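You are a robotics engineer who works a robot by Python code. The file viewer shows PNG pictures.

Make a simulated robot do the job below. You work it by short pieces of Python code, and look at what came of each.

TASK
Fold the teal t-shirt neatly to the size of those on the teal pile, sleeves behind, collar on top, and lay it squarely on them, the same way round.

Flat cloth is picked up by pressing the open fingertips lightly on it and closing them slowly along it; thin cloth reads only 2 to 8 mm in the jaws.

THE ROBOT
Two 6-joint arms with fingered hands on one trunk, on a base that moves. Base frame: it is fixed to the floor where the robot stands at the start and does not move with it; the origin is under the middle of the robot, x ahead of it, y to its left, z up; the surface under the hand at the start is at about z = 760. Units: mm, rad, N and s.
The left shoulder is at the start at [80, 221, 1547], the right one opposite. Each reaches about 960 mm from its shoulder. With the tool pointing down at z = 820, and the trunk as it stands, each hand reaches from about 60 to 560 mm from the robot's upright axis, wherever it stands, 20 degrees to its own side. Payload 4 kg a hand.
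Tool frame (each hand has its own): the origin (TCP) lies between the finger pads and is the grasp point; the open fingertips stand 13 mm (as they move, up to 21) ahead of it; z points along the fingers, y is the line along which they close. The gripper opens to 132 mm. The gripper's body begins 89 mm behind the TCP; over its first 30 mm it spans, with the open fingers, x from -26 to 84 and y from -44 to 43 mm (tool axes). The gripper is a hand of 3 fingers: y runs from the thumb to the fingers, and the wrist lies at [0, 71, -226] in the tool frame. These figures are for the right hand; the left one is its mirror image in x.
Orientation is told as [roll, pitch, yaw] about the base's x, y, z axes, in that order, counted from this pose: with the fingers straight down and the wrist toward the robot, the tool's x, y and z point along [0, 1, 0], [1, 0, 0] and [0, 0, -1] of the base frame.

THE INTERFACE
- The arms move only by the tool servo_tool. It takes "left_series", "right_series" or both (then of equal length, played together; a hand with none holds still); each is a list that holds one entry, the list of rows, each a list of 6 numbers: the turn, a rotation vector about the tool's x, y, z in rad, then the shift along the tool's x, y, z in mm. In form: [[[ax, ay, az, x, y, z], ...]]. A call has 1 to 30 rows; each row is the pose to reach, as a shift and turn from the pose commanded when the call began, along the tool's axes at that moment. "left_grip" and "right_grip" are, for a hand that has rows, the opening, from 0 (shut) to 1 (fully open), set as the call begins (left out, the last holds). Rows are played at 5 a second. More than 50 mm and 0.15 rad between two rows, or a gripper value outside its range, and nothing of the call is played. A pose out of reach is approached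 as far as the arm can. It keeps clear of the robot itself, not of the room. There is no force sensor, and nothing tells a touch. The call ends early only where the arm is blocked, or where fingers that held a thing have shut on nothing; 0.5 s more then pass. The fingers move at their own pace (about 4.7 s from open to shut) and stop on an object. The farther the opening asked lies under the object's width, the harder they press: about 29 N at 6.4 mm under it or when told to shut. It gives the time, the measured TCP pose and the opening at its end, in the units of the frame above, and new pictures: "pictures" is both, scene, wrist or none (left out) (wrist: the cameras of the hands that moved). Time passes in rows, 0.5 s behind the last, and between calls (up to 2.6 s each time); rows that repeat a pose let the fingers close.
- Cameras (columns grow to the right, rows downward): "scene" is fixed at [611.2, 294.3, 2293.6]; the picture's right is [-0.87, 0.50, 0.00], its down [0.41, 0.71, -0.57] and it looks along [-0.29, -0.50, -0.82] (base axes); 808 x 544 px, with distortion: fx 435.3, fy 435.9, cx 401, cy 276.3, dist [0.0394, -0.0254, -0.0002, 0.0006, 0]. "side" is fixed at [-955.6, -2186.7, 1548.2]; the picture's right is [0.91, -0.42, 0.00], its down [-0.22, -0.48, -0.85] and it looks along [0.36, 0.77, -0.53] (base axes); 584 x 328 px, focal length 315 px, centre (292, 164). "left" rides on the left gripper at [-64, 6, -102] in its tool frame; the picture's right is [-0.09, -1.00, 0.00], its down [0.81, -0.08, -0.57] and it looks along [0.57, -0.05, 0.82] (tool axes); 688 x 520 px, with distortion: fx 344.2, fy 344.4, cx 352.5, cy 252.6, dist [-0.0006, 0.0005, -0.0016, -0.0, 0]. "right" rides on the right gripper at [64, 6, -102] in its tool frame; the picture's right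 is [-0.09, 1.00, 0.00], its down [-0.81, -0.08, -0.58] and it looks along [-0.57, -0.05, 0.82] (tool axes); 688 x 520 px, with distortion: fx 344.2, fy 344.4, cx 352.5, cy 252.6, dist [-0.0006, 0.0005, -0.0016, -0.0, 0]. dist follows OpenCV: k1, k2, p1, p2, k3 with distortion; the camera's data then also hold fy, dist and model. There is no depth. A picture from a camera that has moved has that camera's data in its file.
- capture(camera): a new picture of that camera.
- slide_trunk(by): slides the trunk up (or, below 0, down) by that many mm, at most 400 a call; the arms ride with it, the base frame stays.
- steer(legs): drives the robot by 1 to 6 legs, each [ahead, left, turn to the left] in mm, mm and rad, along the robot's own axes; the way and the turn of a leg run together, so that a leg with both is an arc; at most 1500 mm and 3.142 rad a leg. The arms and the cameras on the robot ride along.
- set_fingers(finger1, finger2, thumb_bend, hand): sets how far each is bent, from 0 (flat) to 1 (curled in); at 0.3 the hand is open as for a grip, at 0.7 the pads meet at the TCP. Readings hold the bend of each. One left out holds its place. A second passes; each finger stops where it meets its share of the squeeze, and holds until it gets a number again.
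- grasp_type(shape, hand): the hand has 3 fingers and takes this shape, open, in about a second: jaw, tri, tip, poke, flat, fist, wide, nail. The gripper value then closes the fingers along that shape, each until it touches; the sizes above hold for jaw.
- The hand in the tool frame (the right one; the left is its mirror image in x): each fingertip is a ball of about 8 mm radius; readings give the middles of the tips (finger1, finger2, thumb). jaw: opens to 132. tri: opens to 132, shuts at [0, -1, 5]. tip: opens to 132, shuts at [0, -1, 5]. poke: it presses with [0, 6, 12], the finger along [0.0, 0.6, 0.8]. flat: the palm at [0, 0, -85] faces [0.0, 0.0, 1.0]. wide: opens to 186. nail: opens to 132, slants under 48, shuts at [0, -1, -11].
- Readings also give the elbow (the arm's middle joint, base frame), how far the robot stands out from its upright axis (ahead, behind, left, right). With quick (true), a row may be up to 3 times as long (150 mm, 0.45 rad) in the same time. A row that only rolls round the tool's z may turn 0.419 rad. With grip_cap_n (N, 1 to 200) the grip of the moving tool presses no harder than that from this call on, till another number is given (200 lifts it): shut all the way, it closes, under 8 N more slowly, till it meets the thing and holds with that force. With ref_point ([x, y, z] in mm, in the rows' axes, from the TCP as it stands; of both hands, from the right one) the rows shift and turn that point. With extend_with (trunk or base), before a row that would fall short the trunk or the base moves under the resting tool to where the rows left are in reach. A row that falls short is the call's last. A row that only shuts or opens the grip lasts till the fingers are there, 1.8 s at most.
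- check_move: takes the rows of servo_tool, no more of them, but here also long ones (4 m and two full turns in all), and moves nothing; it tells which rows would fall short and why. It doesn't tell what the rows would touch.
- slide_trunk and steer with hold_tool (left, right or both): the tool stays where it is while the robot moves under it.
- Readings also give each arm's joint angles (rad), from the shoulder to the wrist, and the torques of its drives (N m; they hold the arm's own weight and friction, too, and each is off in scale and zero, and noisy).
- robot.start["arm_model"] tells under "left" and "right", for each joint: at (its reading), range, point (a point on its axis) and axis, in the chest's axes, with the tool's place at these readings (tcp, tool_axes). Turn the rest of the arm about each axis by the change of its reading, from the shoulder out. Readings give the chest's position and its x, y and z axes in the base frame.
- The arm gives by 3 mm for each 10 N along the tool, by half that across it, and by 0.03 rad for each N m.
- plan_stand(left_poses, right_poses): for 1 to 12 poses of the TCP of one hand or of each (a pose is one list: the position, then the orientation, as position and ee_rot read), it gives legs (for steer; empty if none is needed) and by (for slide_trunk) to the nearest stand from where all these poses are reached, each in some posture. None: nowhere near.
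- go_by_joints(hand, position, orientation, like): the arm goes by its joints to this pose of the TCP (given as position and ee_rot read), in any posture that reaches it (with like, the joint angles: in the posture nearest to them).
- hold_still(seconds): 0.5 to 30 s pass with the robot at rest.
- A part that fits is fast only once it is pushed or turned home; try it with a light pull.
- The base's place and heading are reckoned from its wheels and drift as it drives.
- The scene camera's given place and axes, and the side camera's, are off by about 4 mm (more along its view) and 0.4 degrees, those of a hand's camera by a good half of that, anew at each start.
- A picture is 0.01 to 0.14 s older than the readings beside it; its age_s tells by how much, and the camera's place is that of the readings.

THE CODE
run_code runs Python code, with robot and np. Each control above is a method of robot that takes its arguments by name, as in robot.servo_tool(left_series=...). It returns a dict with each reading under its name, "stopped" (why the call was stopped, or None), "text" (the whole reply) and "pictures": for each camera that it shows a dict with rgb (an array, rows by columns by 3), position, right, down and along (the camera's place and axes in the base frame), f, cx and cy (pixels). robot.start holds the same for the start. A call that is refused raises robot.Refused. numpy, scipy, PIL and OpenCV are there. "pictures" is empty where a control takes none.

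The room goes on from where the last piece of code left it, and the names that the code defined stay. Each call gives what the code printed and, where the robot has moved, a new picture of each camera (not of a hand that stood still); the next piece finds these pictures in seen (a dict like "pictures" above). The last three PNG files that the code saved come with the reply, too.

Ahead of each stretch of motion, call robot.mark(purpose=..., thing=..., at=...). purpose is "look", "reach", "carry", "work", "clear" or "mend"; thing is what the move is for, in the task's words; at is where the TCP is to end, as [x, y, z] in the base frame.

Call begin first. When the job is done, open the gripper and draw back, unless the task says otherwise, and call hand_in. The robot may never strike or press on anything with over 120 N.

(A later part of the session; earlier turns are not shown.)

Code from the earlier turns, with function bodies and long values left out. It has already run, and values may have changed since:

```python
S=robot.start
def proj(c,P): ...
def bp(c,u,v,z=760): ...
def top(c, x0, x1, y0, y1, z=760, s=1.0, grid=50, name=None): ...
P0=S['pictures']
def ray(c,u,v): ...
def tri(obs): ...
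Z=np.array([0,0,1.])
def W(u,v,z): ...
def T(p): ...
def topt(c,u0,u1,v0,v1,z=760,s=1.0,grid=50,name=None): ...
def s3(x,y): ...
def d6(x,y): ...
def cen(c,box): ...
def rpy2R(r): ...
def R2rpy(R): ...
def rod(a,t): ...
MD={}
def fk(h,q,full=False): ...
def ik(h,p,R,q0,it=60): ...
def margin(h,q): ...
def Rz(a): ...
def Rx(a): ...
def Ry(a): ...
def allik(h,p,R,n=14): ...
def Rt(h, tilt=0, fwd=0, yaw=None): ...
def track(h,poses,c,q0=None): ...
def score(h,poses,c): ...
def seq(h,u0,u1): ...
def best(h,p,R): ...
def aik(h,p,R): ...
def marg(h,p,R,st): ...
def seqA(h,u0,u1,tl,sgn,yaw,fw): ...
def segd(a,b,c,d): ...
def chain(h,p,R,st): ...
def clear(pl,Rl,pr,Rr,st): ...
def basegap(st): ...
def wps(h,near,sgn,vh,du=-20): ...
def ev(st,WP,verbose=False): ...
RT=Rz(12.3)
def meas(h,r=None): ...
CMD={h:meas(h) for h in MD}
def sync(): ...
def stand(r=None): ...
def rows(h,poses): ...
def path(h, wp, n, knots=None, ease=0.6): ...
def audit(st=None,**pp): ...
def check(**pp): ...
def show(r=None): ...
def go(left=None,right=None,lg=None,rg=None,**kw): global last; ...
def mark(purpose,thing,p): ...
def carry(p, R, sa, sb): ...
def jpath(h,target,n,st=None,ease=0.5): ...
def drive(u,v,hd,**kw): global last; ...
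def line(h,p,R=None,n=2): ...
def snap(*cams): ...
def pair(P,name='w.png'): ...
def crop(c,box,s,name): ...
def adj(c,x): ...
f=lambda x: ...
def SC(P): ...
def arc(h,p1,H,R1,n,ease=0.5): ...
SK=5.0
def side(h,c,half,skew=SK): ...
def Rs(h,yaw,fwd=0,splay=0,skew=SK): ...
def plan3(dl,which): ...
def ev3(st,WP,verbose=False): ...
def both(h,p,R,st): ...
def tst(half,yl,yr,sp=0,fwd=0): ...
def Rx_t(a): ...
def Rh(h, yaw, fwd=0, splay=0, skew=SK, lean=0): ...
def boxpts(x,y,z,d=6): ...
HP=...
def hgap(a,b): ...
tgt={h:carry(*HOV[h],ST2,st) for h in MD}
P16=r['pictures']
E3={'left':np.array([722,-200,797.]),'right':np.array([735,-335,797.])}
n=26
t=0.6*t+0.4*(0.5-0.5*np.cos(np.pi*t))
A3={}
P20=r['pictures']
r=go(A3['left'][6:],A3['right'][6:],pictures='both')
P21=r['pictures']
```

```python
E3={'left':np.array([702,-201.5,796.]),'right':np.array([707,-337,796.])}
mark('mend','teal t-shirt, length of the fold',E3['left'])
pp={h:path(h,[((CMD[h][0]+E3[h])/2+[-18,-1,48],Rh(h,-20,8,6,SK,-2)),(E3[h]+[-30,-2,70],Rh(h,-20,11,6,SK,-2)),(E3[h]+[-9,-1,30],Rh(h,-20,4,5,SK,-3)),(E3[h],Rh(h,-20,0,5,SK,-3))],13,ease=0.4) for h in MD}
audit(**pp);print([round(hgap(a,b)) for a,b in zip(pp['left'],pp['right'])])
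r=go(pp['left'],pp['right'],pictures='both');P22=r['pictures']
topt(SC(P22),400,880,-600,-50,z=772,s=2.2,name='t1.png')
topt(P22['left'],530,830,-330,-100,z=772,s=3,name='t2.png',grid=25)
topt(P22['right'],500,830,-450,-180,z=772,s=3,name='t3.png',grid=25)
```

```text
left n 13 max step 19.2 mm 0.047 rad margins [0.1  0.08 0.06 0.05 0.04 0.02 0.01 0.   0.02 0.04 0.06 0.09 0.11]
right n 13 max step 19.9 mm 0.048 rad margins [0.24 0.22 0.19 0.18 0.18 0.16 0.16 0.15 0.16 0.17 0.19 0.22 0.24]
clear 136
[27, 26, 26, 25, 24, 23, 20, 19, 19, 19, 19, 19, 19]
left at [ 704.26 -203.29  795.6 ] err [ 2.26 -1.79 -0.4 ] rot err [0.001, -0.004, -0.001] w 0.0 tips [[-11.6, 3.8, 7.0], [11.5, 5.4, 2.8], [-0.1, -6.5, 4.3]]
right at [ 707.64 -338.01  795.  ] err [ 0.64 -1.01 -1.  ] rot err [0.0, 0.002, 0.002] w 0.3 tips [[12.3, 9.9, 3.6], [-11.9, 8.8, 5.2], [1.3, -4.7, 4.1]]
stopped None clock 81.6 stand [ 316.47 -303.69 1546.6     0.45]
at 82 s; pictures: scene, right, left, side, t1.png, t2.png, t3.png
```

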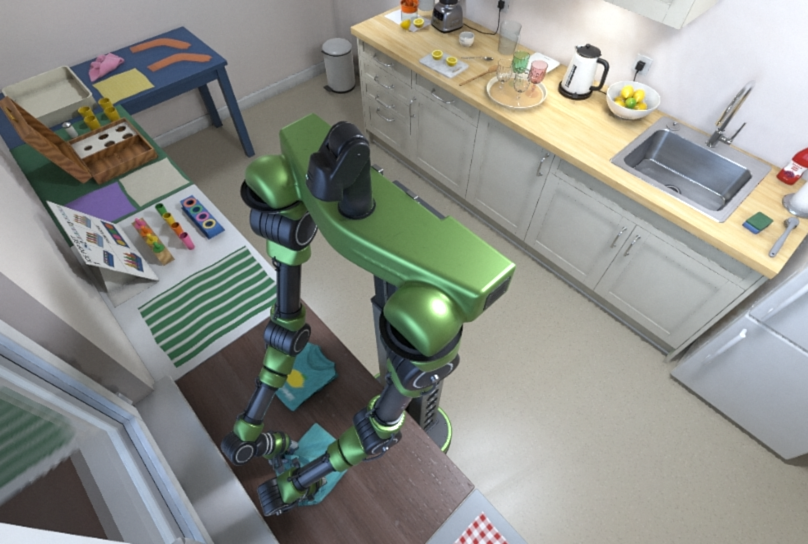

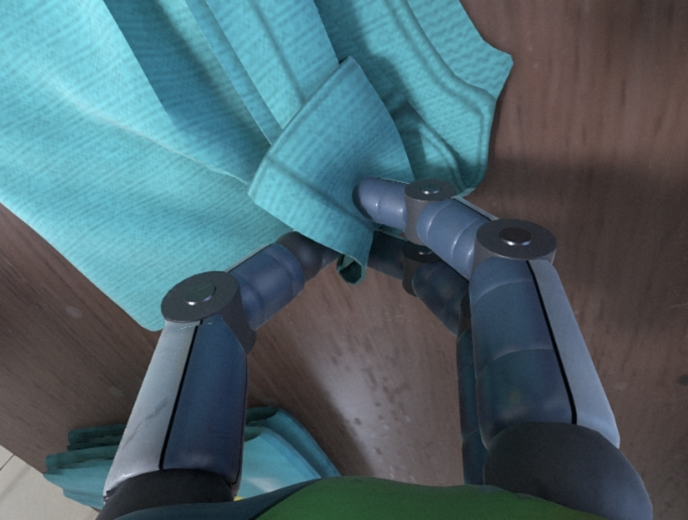

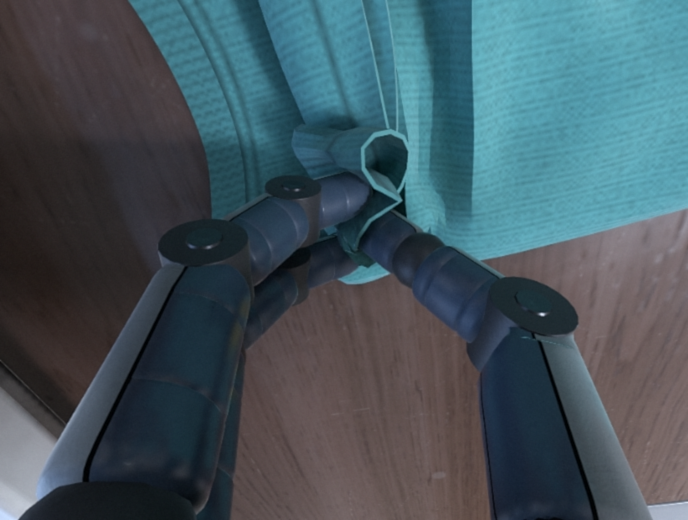

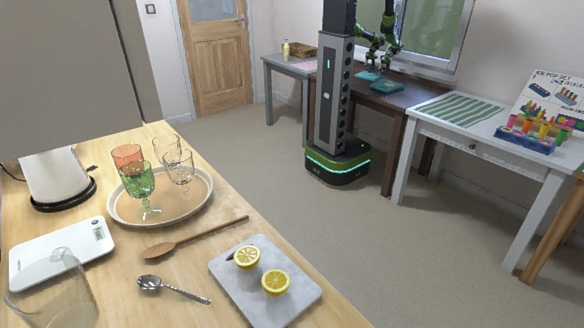

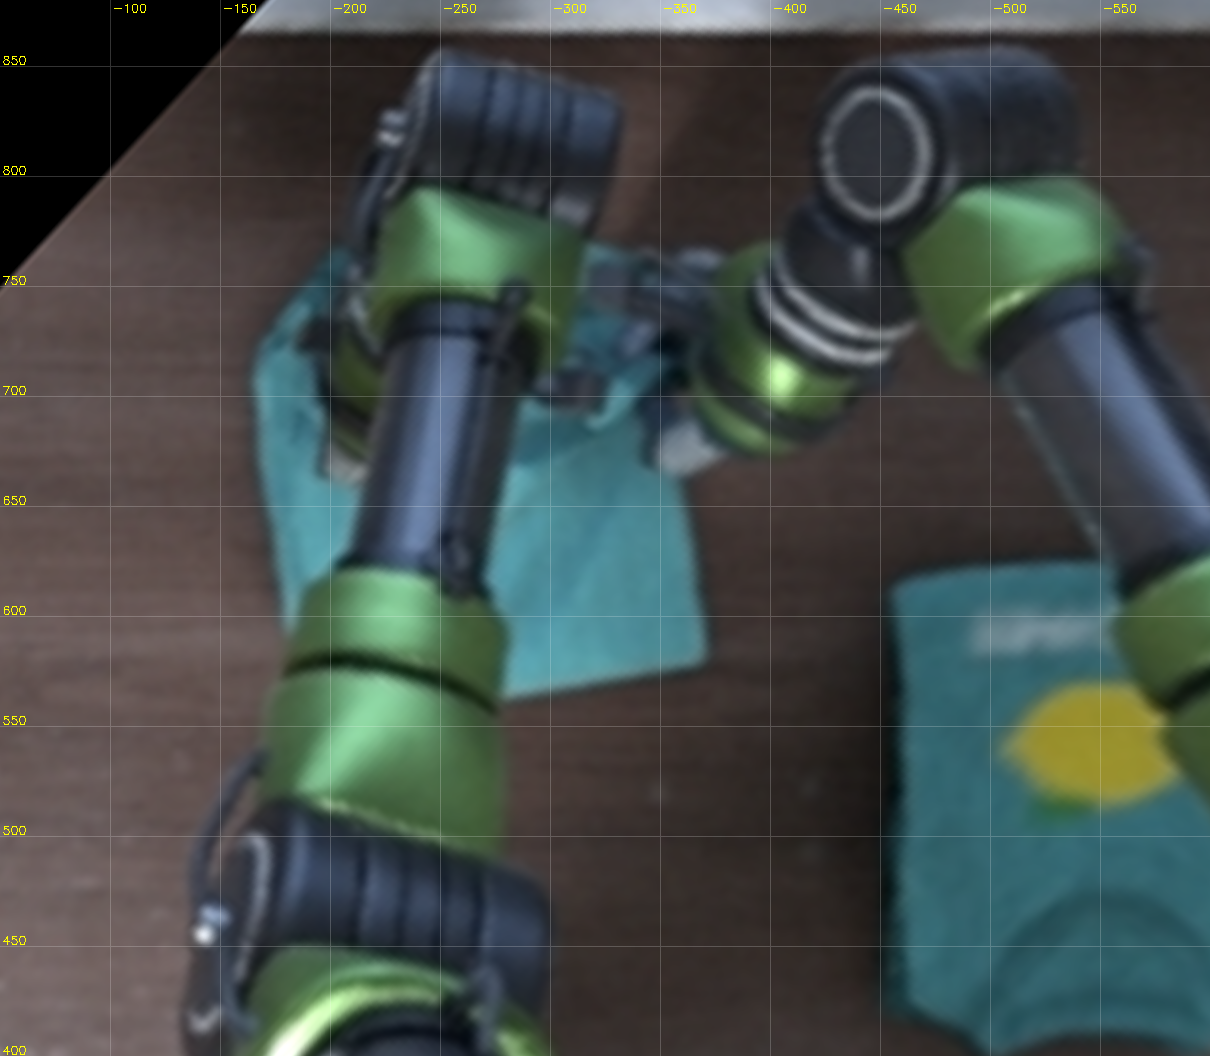

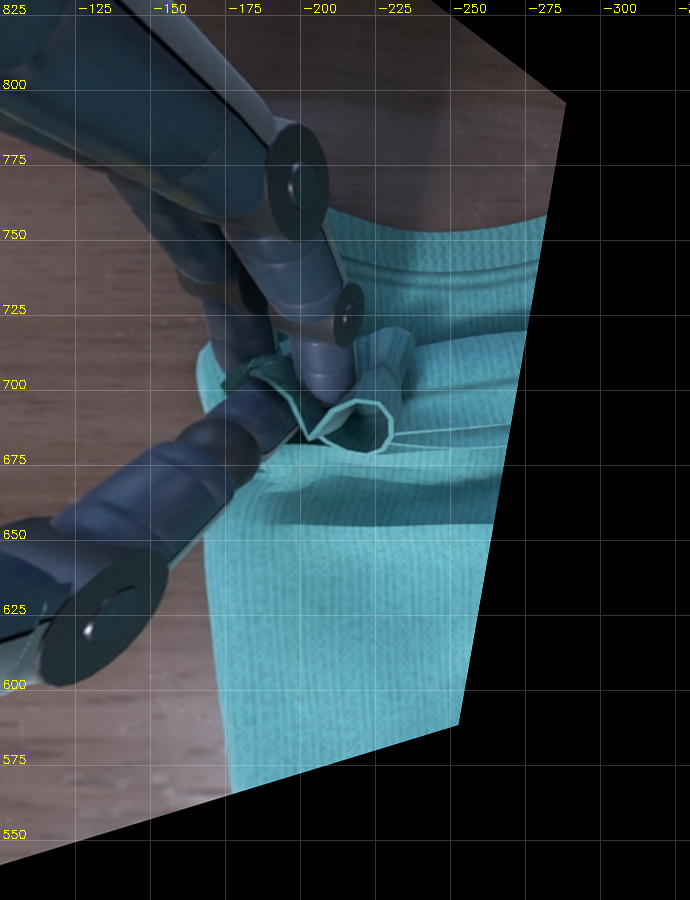

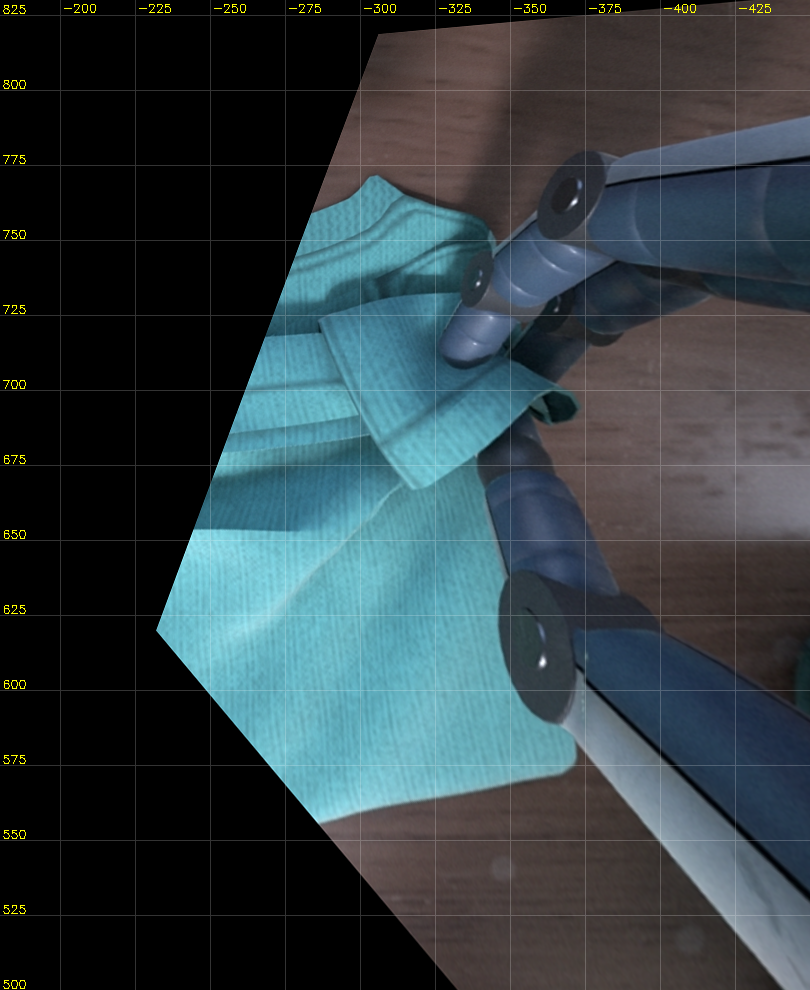

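```python
E3={'left':np.array([701,-201.5,797.]),'right':np.array([709,-337,797.])}
wp=[(690,850,9),(640,912,21),(570,942,27),(527,917,23),(572,900,21),(642,858,12),(686,820,4)]
pp={}
for h in MD:
    o=[]
    for u,z,f in wp:
        c=np.array([u,-269.3-(705-u)*0.09,z]);o.append((side(h,c,67.5,4.5),Rh(h,-20,f,7,SK,0)))
    o.append((E3[h],Rh(h,-20,0,5,SK,-3)))
    pp[h]=path(h,o,28,ease=0.3)
audit(**pp);print([round(hgap(a,b)) for a,b in zip(pp['left'],pp['right'])])
r=go(pp['left'],pp['right'],pictures='both');P23=r['pictures']
topt(SC(P23),400,880,-600,-50,z=772,s=2.2,name='t1.png')
topt(P23['left'],530,830,-330,-100,z=772,s=3,name='t2.png',grid=25)
topt(P23['right'],500,830,-450,-180,z=772,s=3,name='t3.png',grid=25)
```

```text
left n 28 max step 24.9 mm 0.057 rad margins [0.09 0.07 0.07 0.07 0.07 0.07 0.08 0.09 0.11 0.13 0.15 0.18 0.2  0.23 0.26 0.25 0.22 0.19 0.16 0.14 0.12 0.11 0.1  0.09 0.09 0.09 0.09 0.11]
right n 28 max step 24.8 mm 0.056 rad margins [0.22 0.2  0.2  0.2  0.2  0.21 0.22 0.25 0.28 0.3  0.34 0.39 0.44 0.47 0.5  0.48 0.42 0.38 0.33 0.29 0.27 0.25 0.23 0.22 0.22 0.22 0.22 0.24]
clear 136
[21, 23, 24, 26, 27, 27, 27, 27, 27, 27, 27, 27, 27, 27, 27, 27, 27, 27, 26, 26, 26, 26, 26, 26, 26, 25, 24, 22]
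left at [ 702.61 -203.34  796.4 ] err [ 1.61 -1.84 -0.6 ] rot err [0.002, -0.002, -0.001] w 0.0 tips [[-11.6, 3.8, 7.0], [11.5, 5.4, 2.8], [-0.4, -7.6, 2.9]]
right at [ 709.7  -337.94  795.7 ] err [ 0.7  -0.94 -1.3 ] rot err [0.001, 0.004, -0.003] w 0.3 tips [[12.3, 9.9, 3.6], [-11.9, 8.8, 5.2], [1.3, -4.7, 4.1]]
stopped None clock 87.8 stand [ 316.98 -303.7  1546.6     0.45]
at 88 s; pictures: scene, side, t1.png, t2.png, t3.png
```

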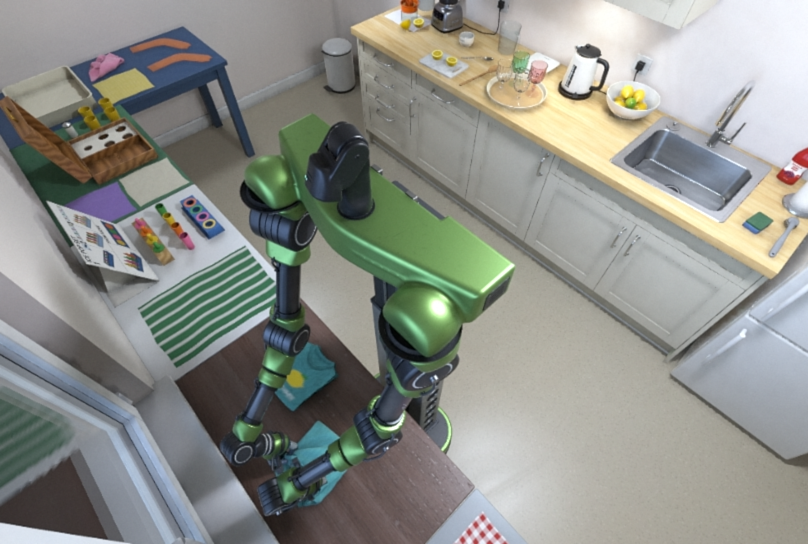

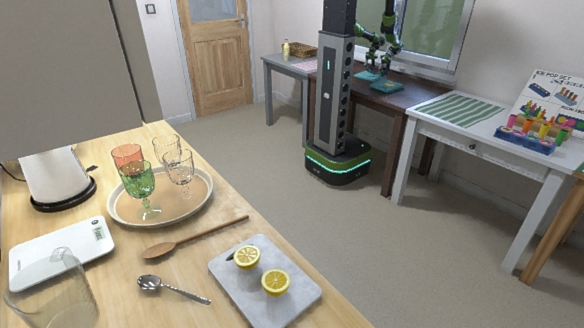

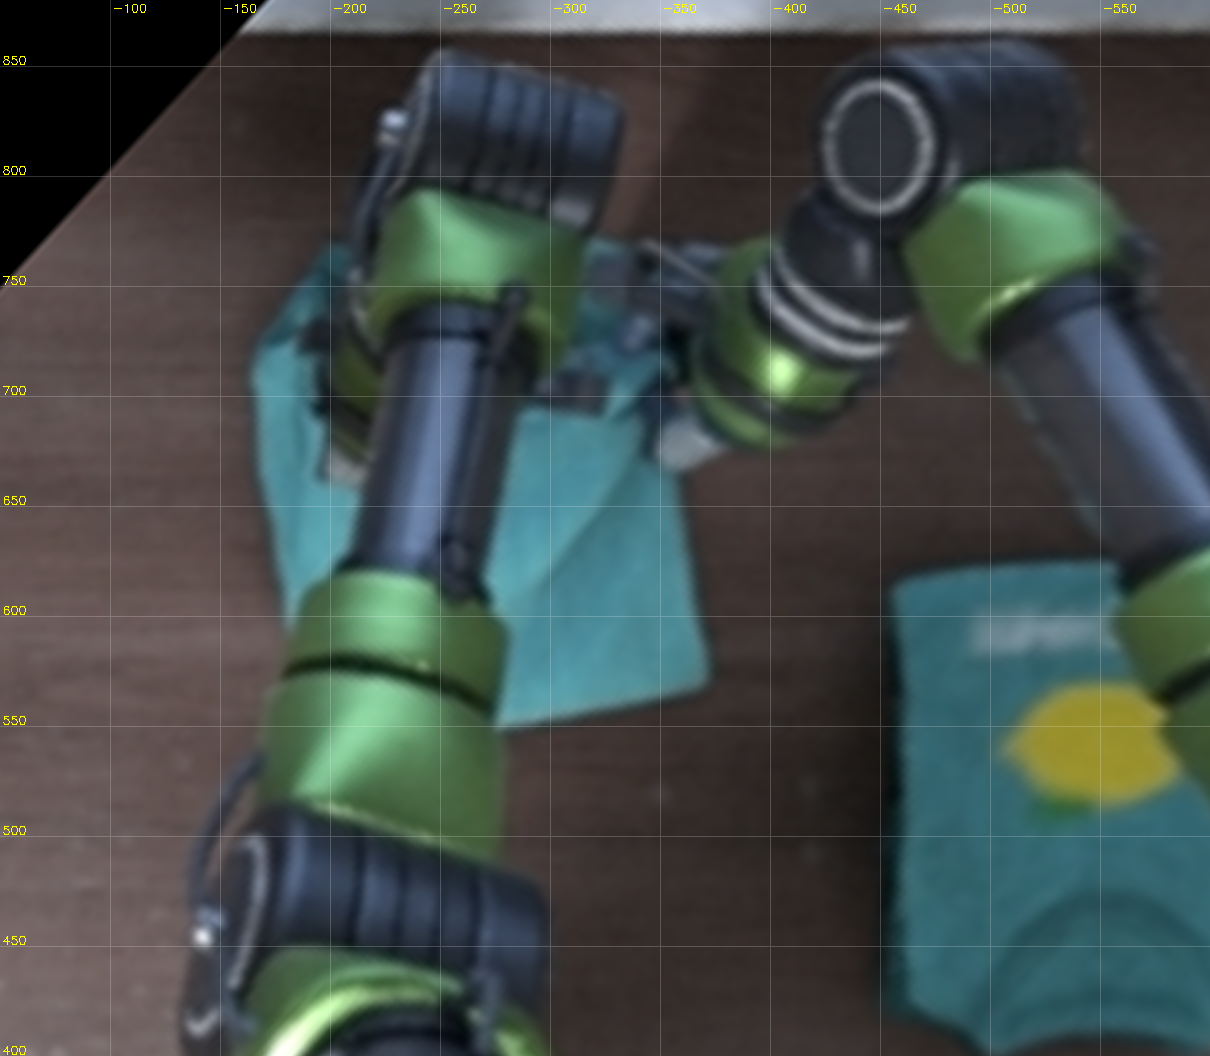

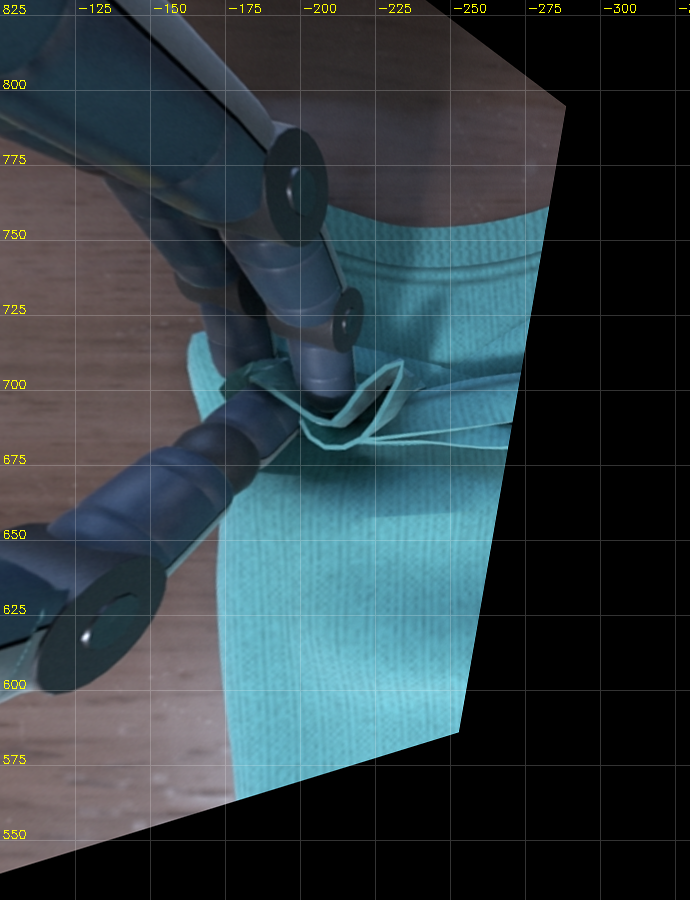

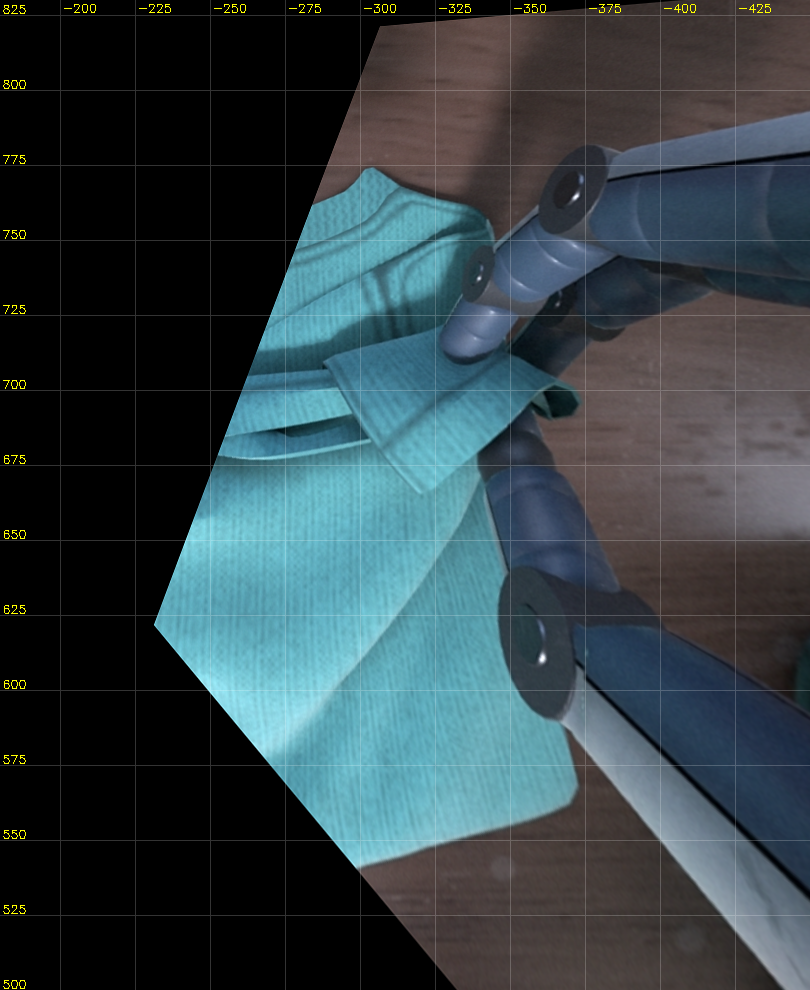

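```python
mark('clear','teal t-shirt',E3['left']+[45,3,5])
pp={h:path(h,[(E3[h]+[17,0,1],Rh(h,-20,0,5,SK,0)),(E3[h]+[46,2,4],Rh(h,-20,2,5,SK,2))],11,knots=[0,.55,1],ease=0.2) for h in MD}
audit(**pp);print([round(hgap(a,b)) for a,b in zip(pp['left'],pp['right'])])
r=go(pp['left'],pp['right'],lg=42,rg=42,pictures='both');P24=r['pictures']
topt(SC(P24),400,880,-600,-50,z=772,s=2.2,name='t1.png')
topt(P24['left'],530,830,-330,-100,z=775,s=3,name='t2.png',grid=25)
topt(P24['right'],500,830,-450,-180,z=775,s=3,name='t3.png',grid=25)
```

```text
left n 11 max step 6.3 mm 0.015 rad margins [0.11 0.12 0.12 0.13 0.14 0.14 0.16 0.17 0.18 0.19 0.2 ]
right n 11 max step 6.3 mm 0.015 rad margins [0.24 0.25 0.25 0.26 0.27 0.27 0.28 0.29 0.31 0.32 0.33]
clear 137
[22, 22, 22, 22, 22, 22, 22, 22, 22, 22, 22]
left at [ 748.1  -200.78  800.9 ] err [ 1.1  -1.28 -0.1 ] rot err [-0.001, 0.004, -0.0] w 42.3 tips [[-12.1, 29.2, 4.5], [12.1, 28.9, 5.1], [-0.1, -30.7, 4.5]]
right at [ 755.72 -336.21  800.7 ] err [ 0.72 -1.21 -0.3 ] rot err [0.005, 0.002, 0.005] w 42.7 tips [[12.1, 29.1, 5.6], [-11.8, 28.9, 5.0], [0.4, -30.9, 4.1]]
stopped None clock 91.4 stand [ 316.9  -303.58 1546.5     0.45]
at 91 s; pictures: scene, right, left, side, t1.png, t2.png, t3.png
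```

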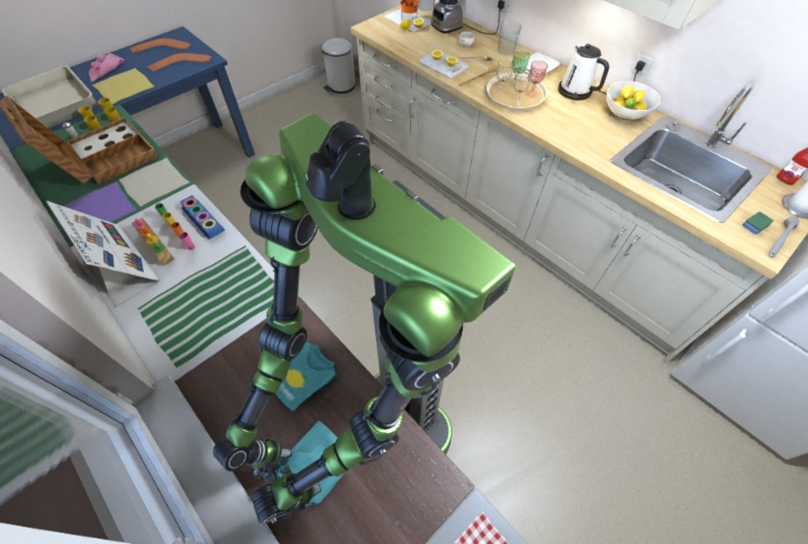

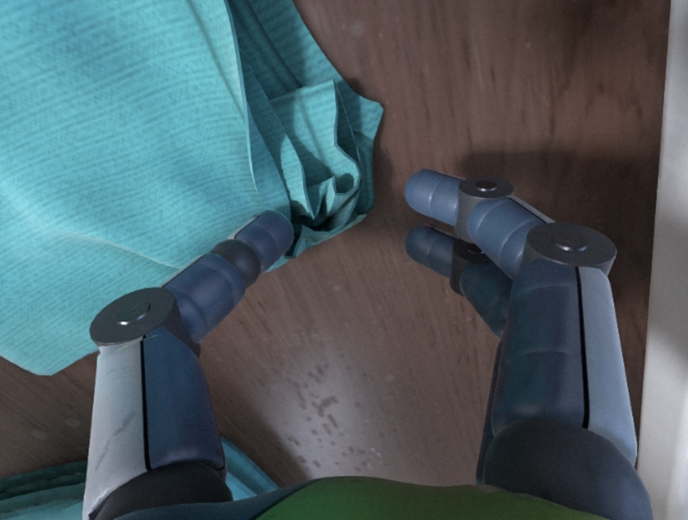

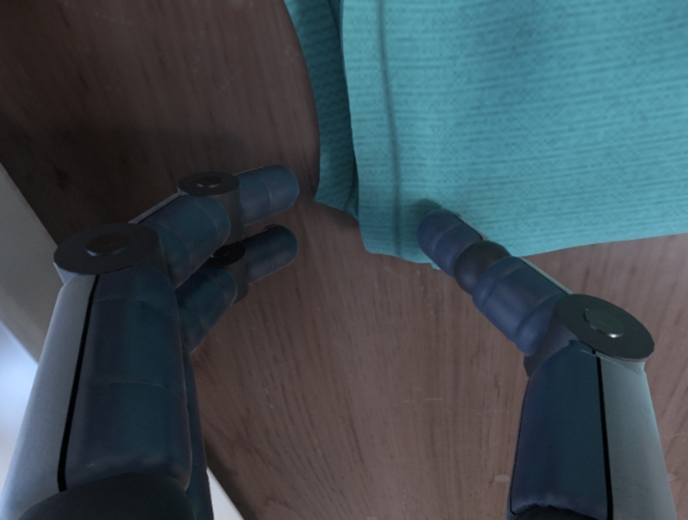

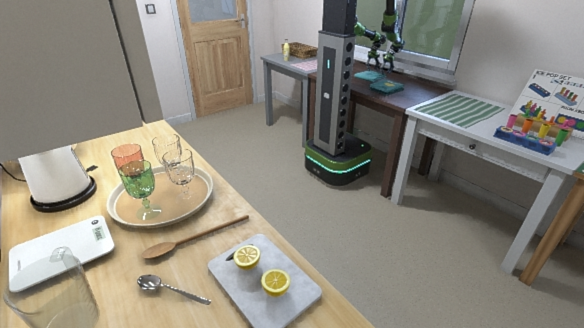

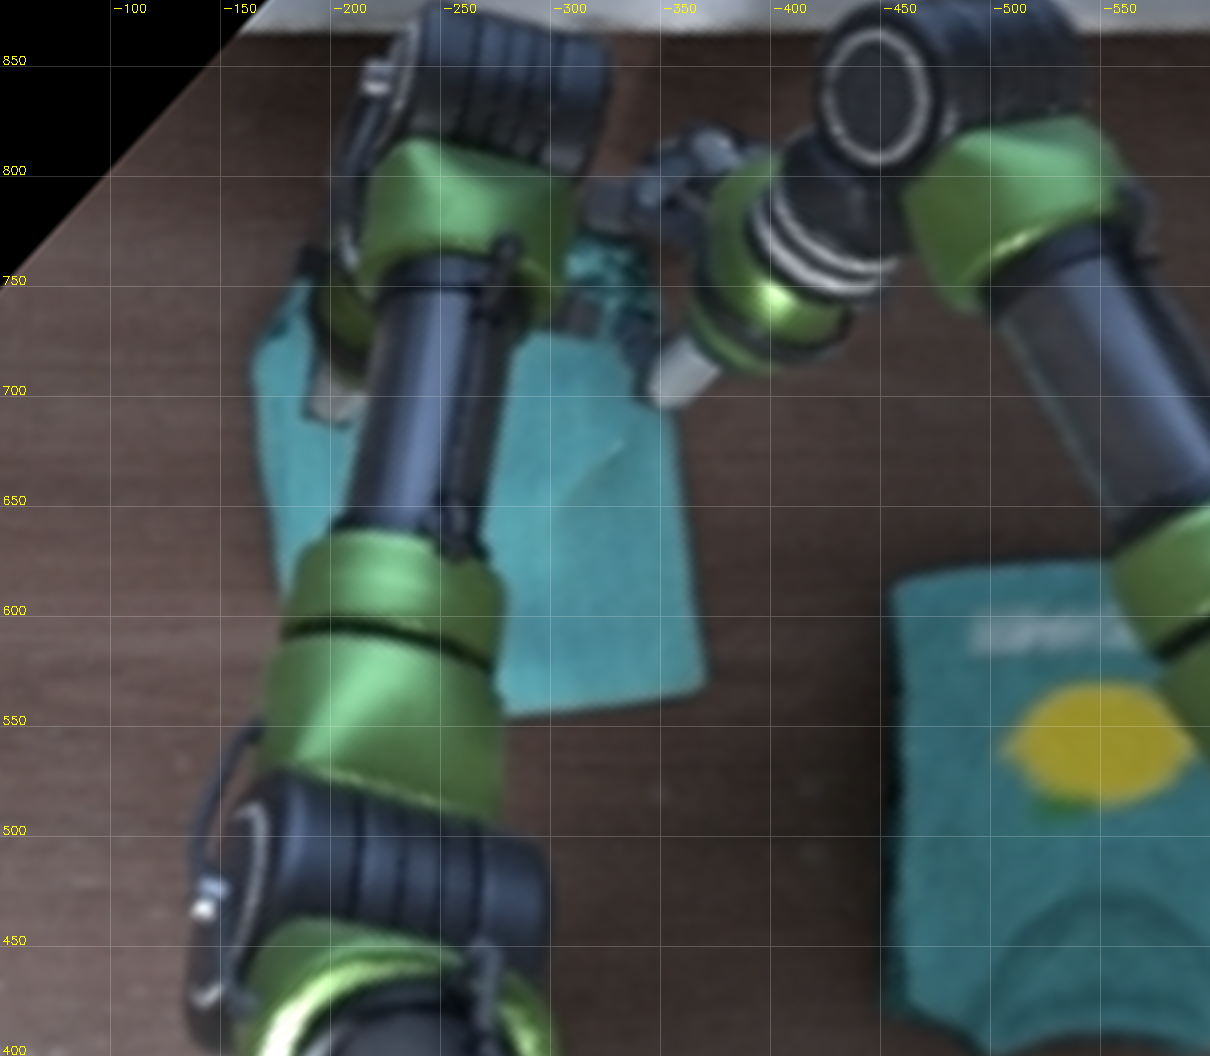

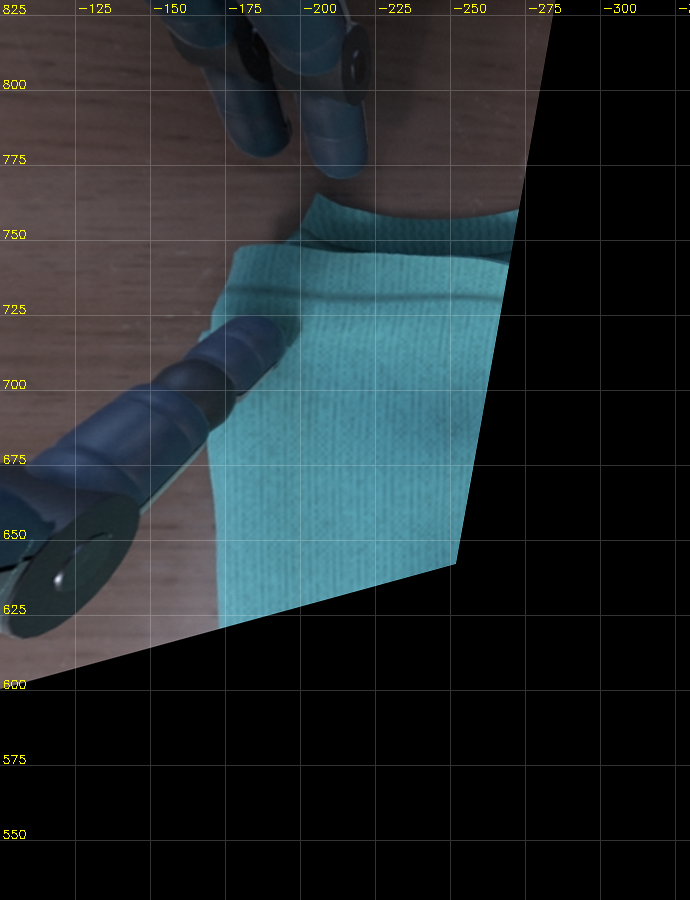

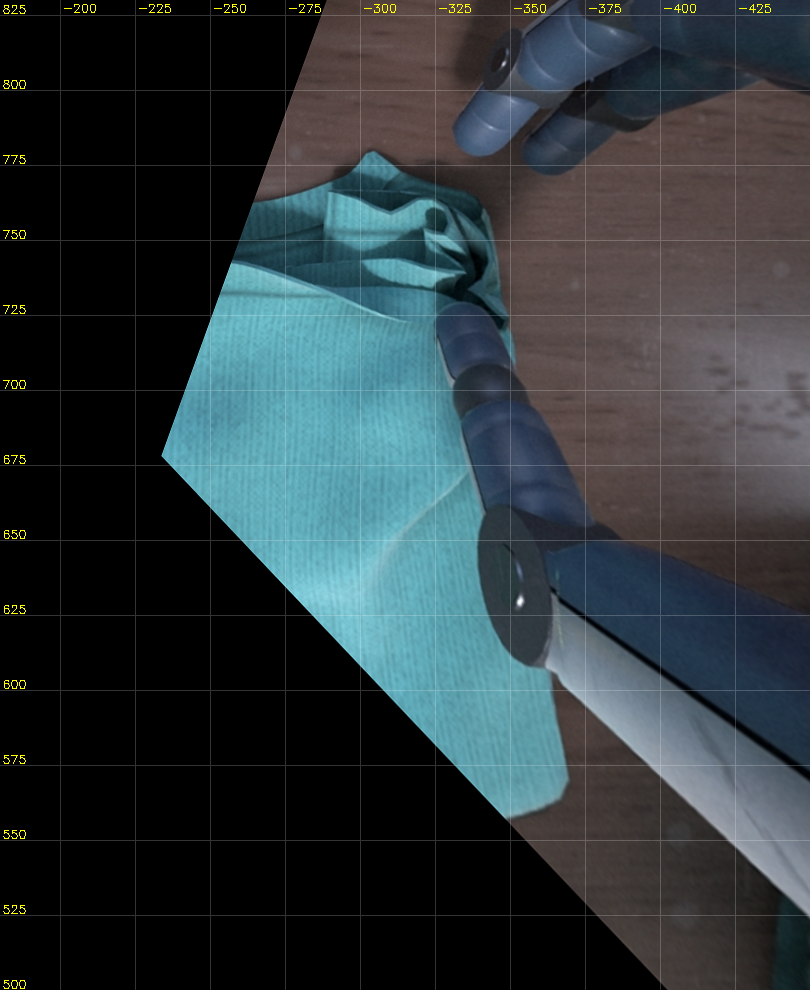

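```python
crop(P24['right'],(180,40,430,300),4,'t1.png')
st=stand()
for u in (765,780,790):
    print(u,[both('right',(u,-335,798),Rh('right',y,f,5,SK,2),st) for y,f in ((-20,2),(-30,5),(-40,5),(-20,10))])
print('regrasp')
for y in (35,45):
  for ln in (0,-6):
    print(y,ln,[both(h,p,Rh(h,s*y,0,3,SK,ln),st) for h,s,p in (('left',1,(742,-185,778)),('right',-1,(758,-335,778)))])
```

```text
765 ['691/ 0.35', '678/ 0.42', '674/ 0.47', '667/ 0.42']
780 ['700/ 0.38', '687/ 0.43', '683/ 0.49', '676/ 0.44']
790 ['706/ 0.41', '693/ 0.45', '689/ 0.50', '682/ 0.45']
regrasp
35 0 ['681/ 0.38', '707/ 0.48']
35 -6 ['698/ 0.35', '724/  -  ']
45 0 ['676/ 0.44', '701/ 0.53']
45 -6 ['691/ 0.40', '717/ 0.39']
at 91 s; pictures: t1.png
```

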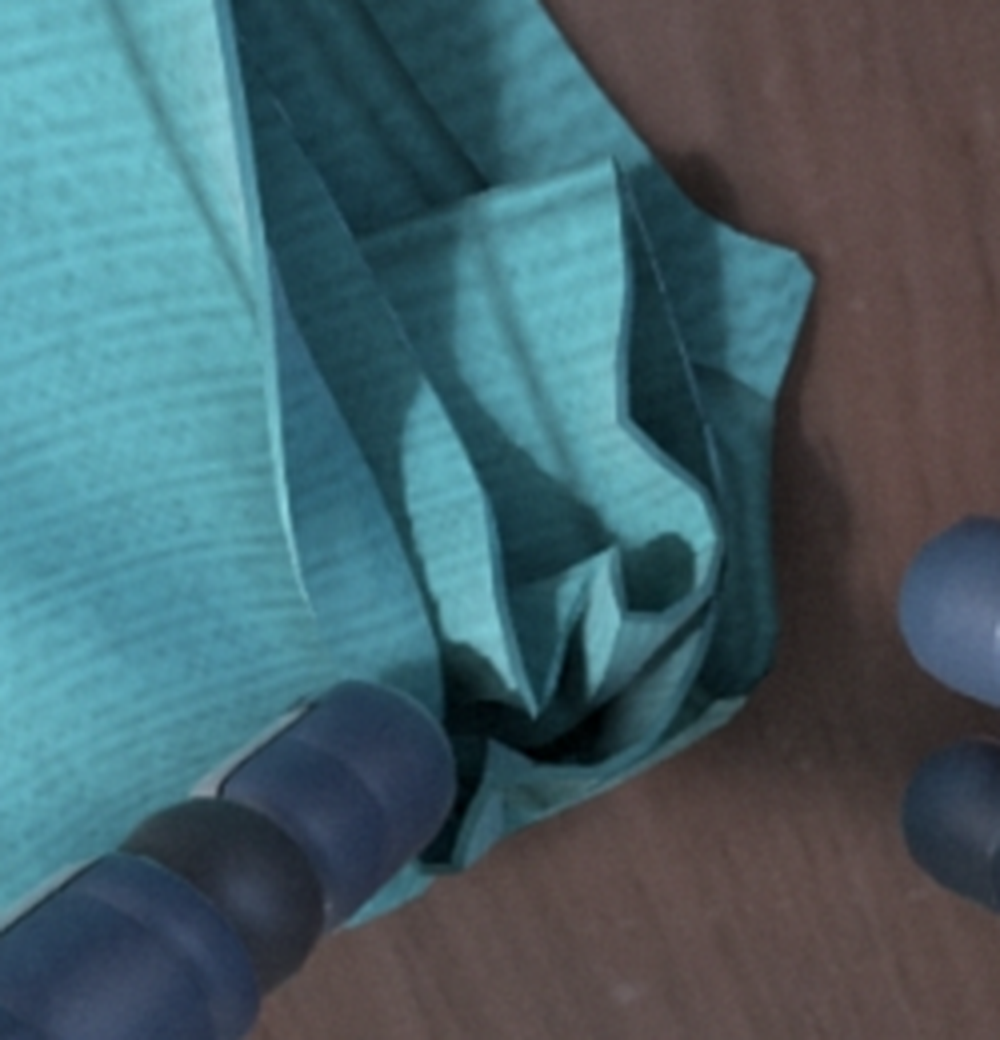

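```python
R4={'left':Rh('left',48,0,1,SK,-11),'right':Rh('right',-48,0,1,SK,-11)}
G4={'left':np.array([731,-193,779.]),'right':np.array([751,-336,779.])}
H4={h:G4[h]+[0,6*(1 if h=='left' else -1),55] for h in MD}
st=stand()
print([both(h,G4[h],R4[h],(st[0],st[1],st[2]-40,st[3])) for h in MD],[both(h,H4[h],R4[h],st) for h in MD])
pl=path('left',[((750,-197,815),Rh('left',-20,3,5,SK,2)),((745,-165,838),Rh('left',-8,3,4,SK,2)),((736,-168,840),Rh('left',28,1,2,SK,-4)),(H4['left'],R4['left'])],16,knots=[0,.2,.45,.78,1],ease=0.2)
pr=path('right',[((770,-335,799.5),Rh('right',-22,4,5,SK,2)),((776,-336,803),Rh('right',-24,4,5,SK,2)),((766,-350,836),Rh('right',-38,2,3,SK,-3)),(H4['right'],R4['right'])],16,knots=[0,.22,.36,.7,1],ease=0.2)
audit(left=pl,right=pr);print([round(hgap(a,b)) for a,b in zip(pl,pr)])
print('max u',max((((HP*[-1,1,1]) if h=='left' else HP)@R.T+p)[:,0].max() for h,ps in (('left',pl),('right',pr)) for p,R in ps))
print('leg',T(bp(P16['right'],262,286,0)),T(bp(P16['right'],274,287,0)),T(bp(P16['right'],254,287,0)))
```

```text
['662/ 0.25', '691/ 0.32'] ['650/ 0.20', '678/ 0.26']
left n 16 max step 14.5 mm 0.136 rad margins [0.19 0.18 0.16 0.15 0.11 0.08 0.06 0.05 0.05 0.05 0.07 0.09 0.1  0.13 0.16 0.2 ]
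right n 16 max step 10.4 mm 0.055 rad margins [0.34 0.35 0.36 0.37 0.38 0.37 0.35 0.32 0.28 0.25 0.25 0.24 0.24 0.25 0.25 0.26]
clear 137
[25, 28, 31, 33, 36, 40, 47, 47, 47, 51, 56, 59, 61, 62, 62, 61]
max u 838.707100243658
Traceback (most recent call last):
  File "code52", line 11, in <module>
    print('leg',T(bp(P16['right'],262,286,0)),T(bp(P16['right'],274,287,0)),T(bp(P16['right'],254,287,0)))
                     ~~~^^^^^^^^^
KeyError: 'right'
at 91 s; pictures: none, as the robot has not moved
```

```python
mark('reach','teal t-shirt, shoulder corners',G4['left'])
r=go(pl,pr,lg=36,rg=36,pictures='both');P25=r['pictures']
topt(SC(P25),400,880,-600,-50,z=772,s=2.2,name='t1.png')
topt(P25['left'],530,830,-380,-100,z=772,s=3.5,name='t2.png',grid=25)
topt(P25['right'],530,830,-450,-170,z=772,s=3.5,name='t3.png',grid=25)
def camfrom(h,p,R):
    s=1 if h=='right' else -1;c=dict(P0[h]);Rb=RT@R;R00=rpy2R(S[h+'_ee_rot'])
    for k in ('right','down','along'):c[k]=Rb@R00.T@P0[h][k]
    c['position']=W(*p)+Rb@R00.T@(P0[h]['position']-np.array(S[h+'_position']));return c
c=camfrom('right',(255.47,-247.81,859.2),tgt['right'][1])
print('leg',[T(bp(c,*a,0)) for a in ((254,287),(262,286),(274,287))])
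```

```text
left at [ 731.84 -188.53  833.5 ] err [ 0.84 -1.53 -0.5 ] rot err [-0.001, 0.001, -0.003] w 35.3 tips [[-11.7, 25.4, 5.1], [11.5, 25.3, 5.3], [0.0, -26.6, 4.9]]
right at [ 751.53 -342.77  833.9 ] err [ 0.53 -0.77 -0.1 ] rot err [0.002, 0.002, -0.001] w 37.1 tips [[11.6, 25.0, 4.8], [-12.0, 26.4, 5.3], [0.1, -26.5, 3.5]]
stopped None clock 95.1 stand [ 316.85 -303.36 1546.5     0.45]
leg [array([ 331.42, -791.73,    0.  ]), array([ 353.17, -779.87,    0.  ]), array([ 389.23, -770.6 ,    0.  ])]
at 95 s; pictures: scene, right, left, side, t1.png, t2.png, t3.png
```

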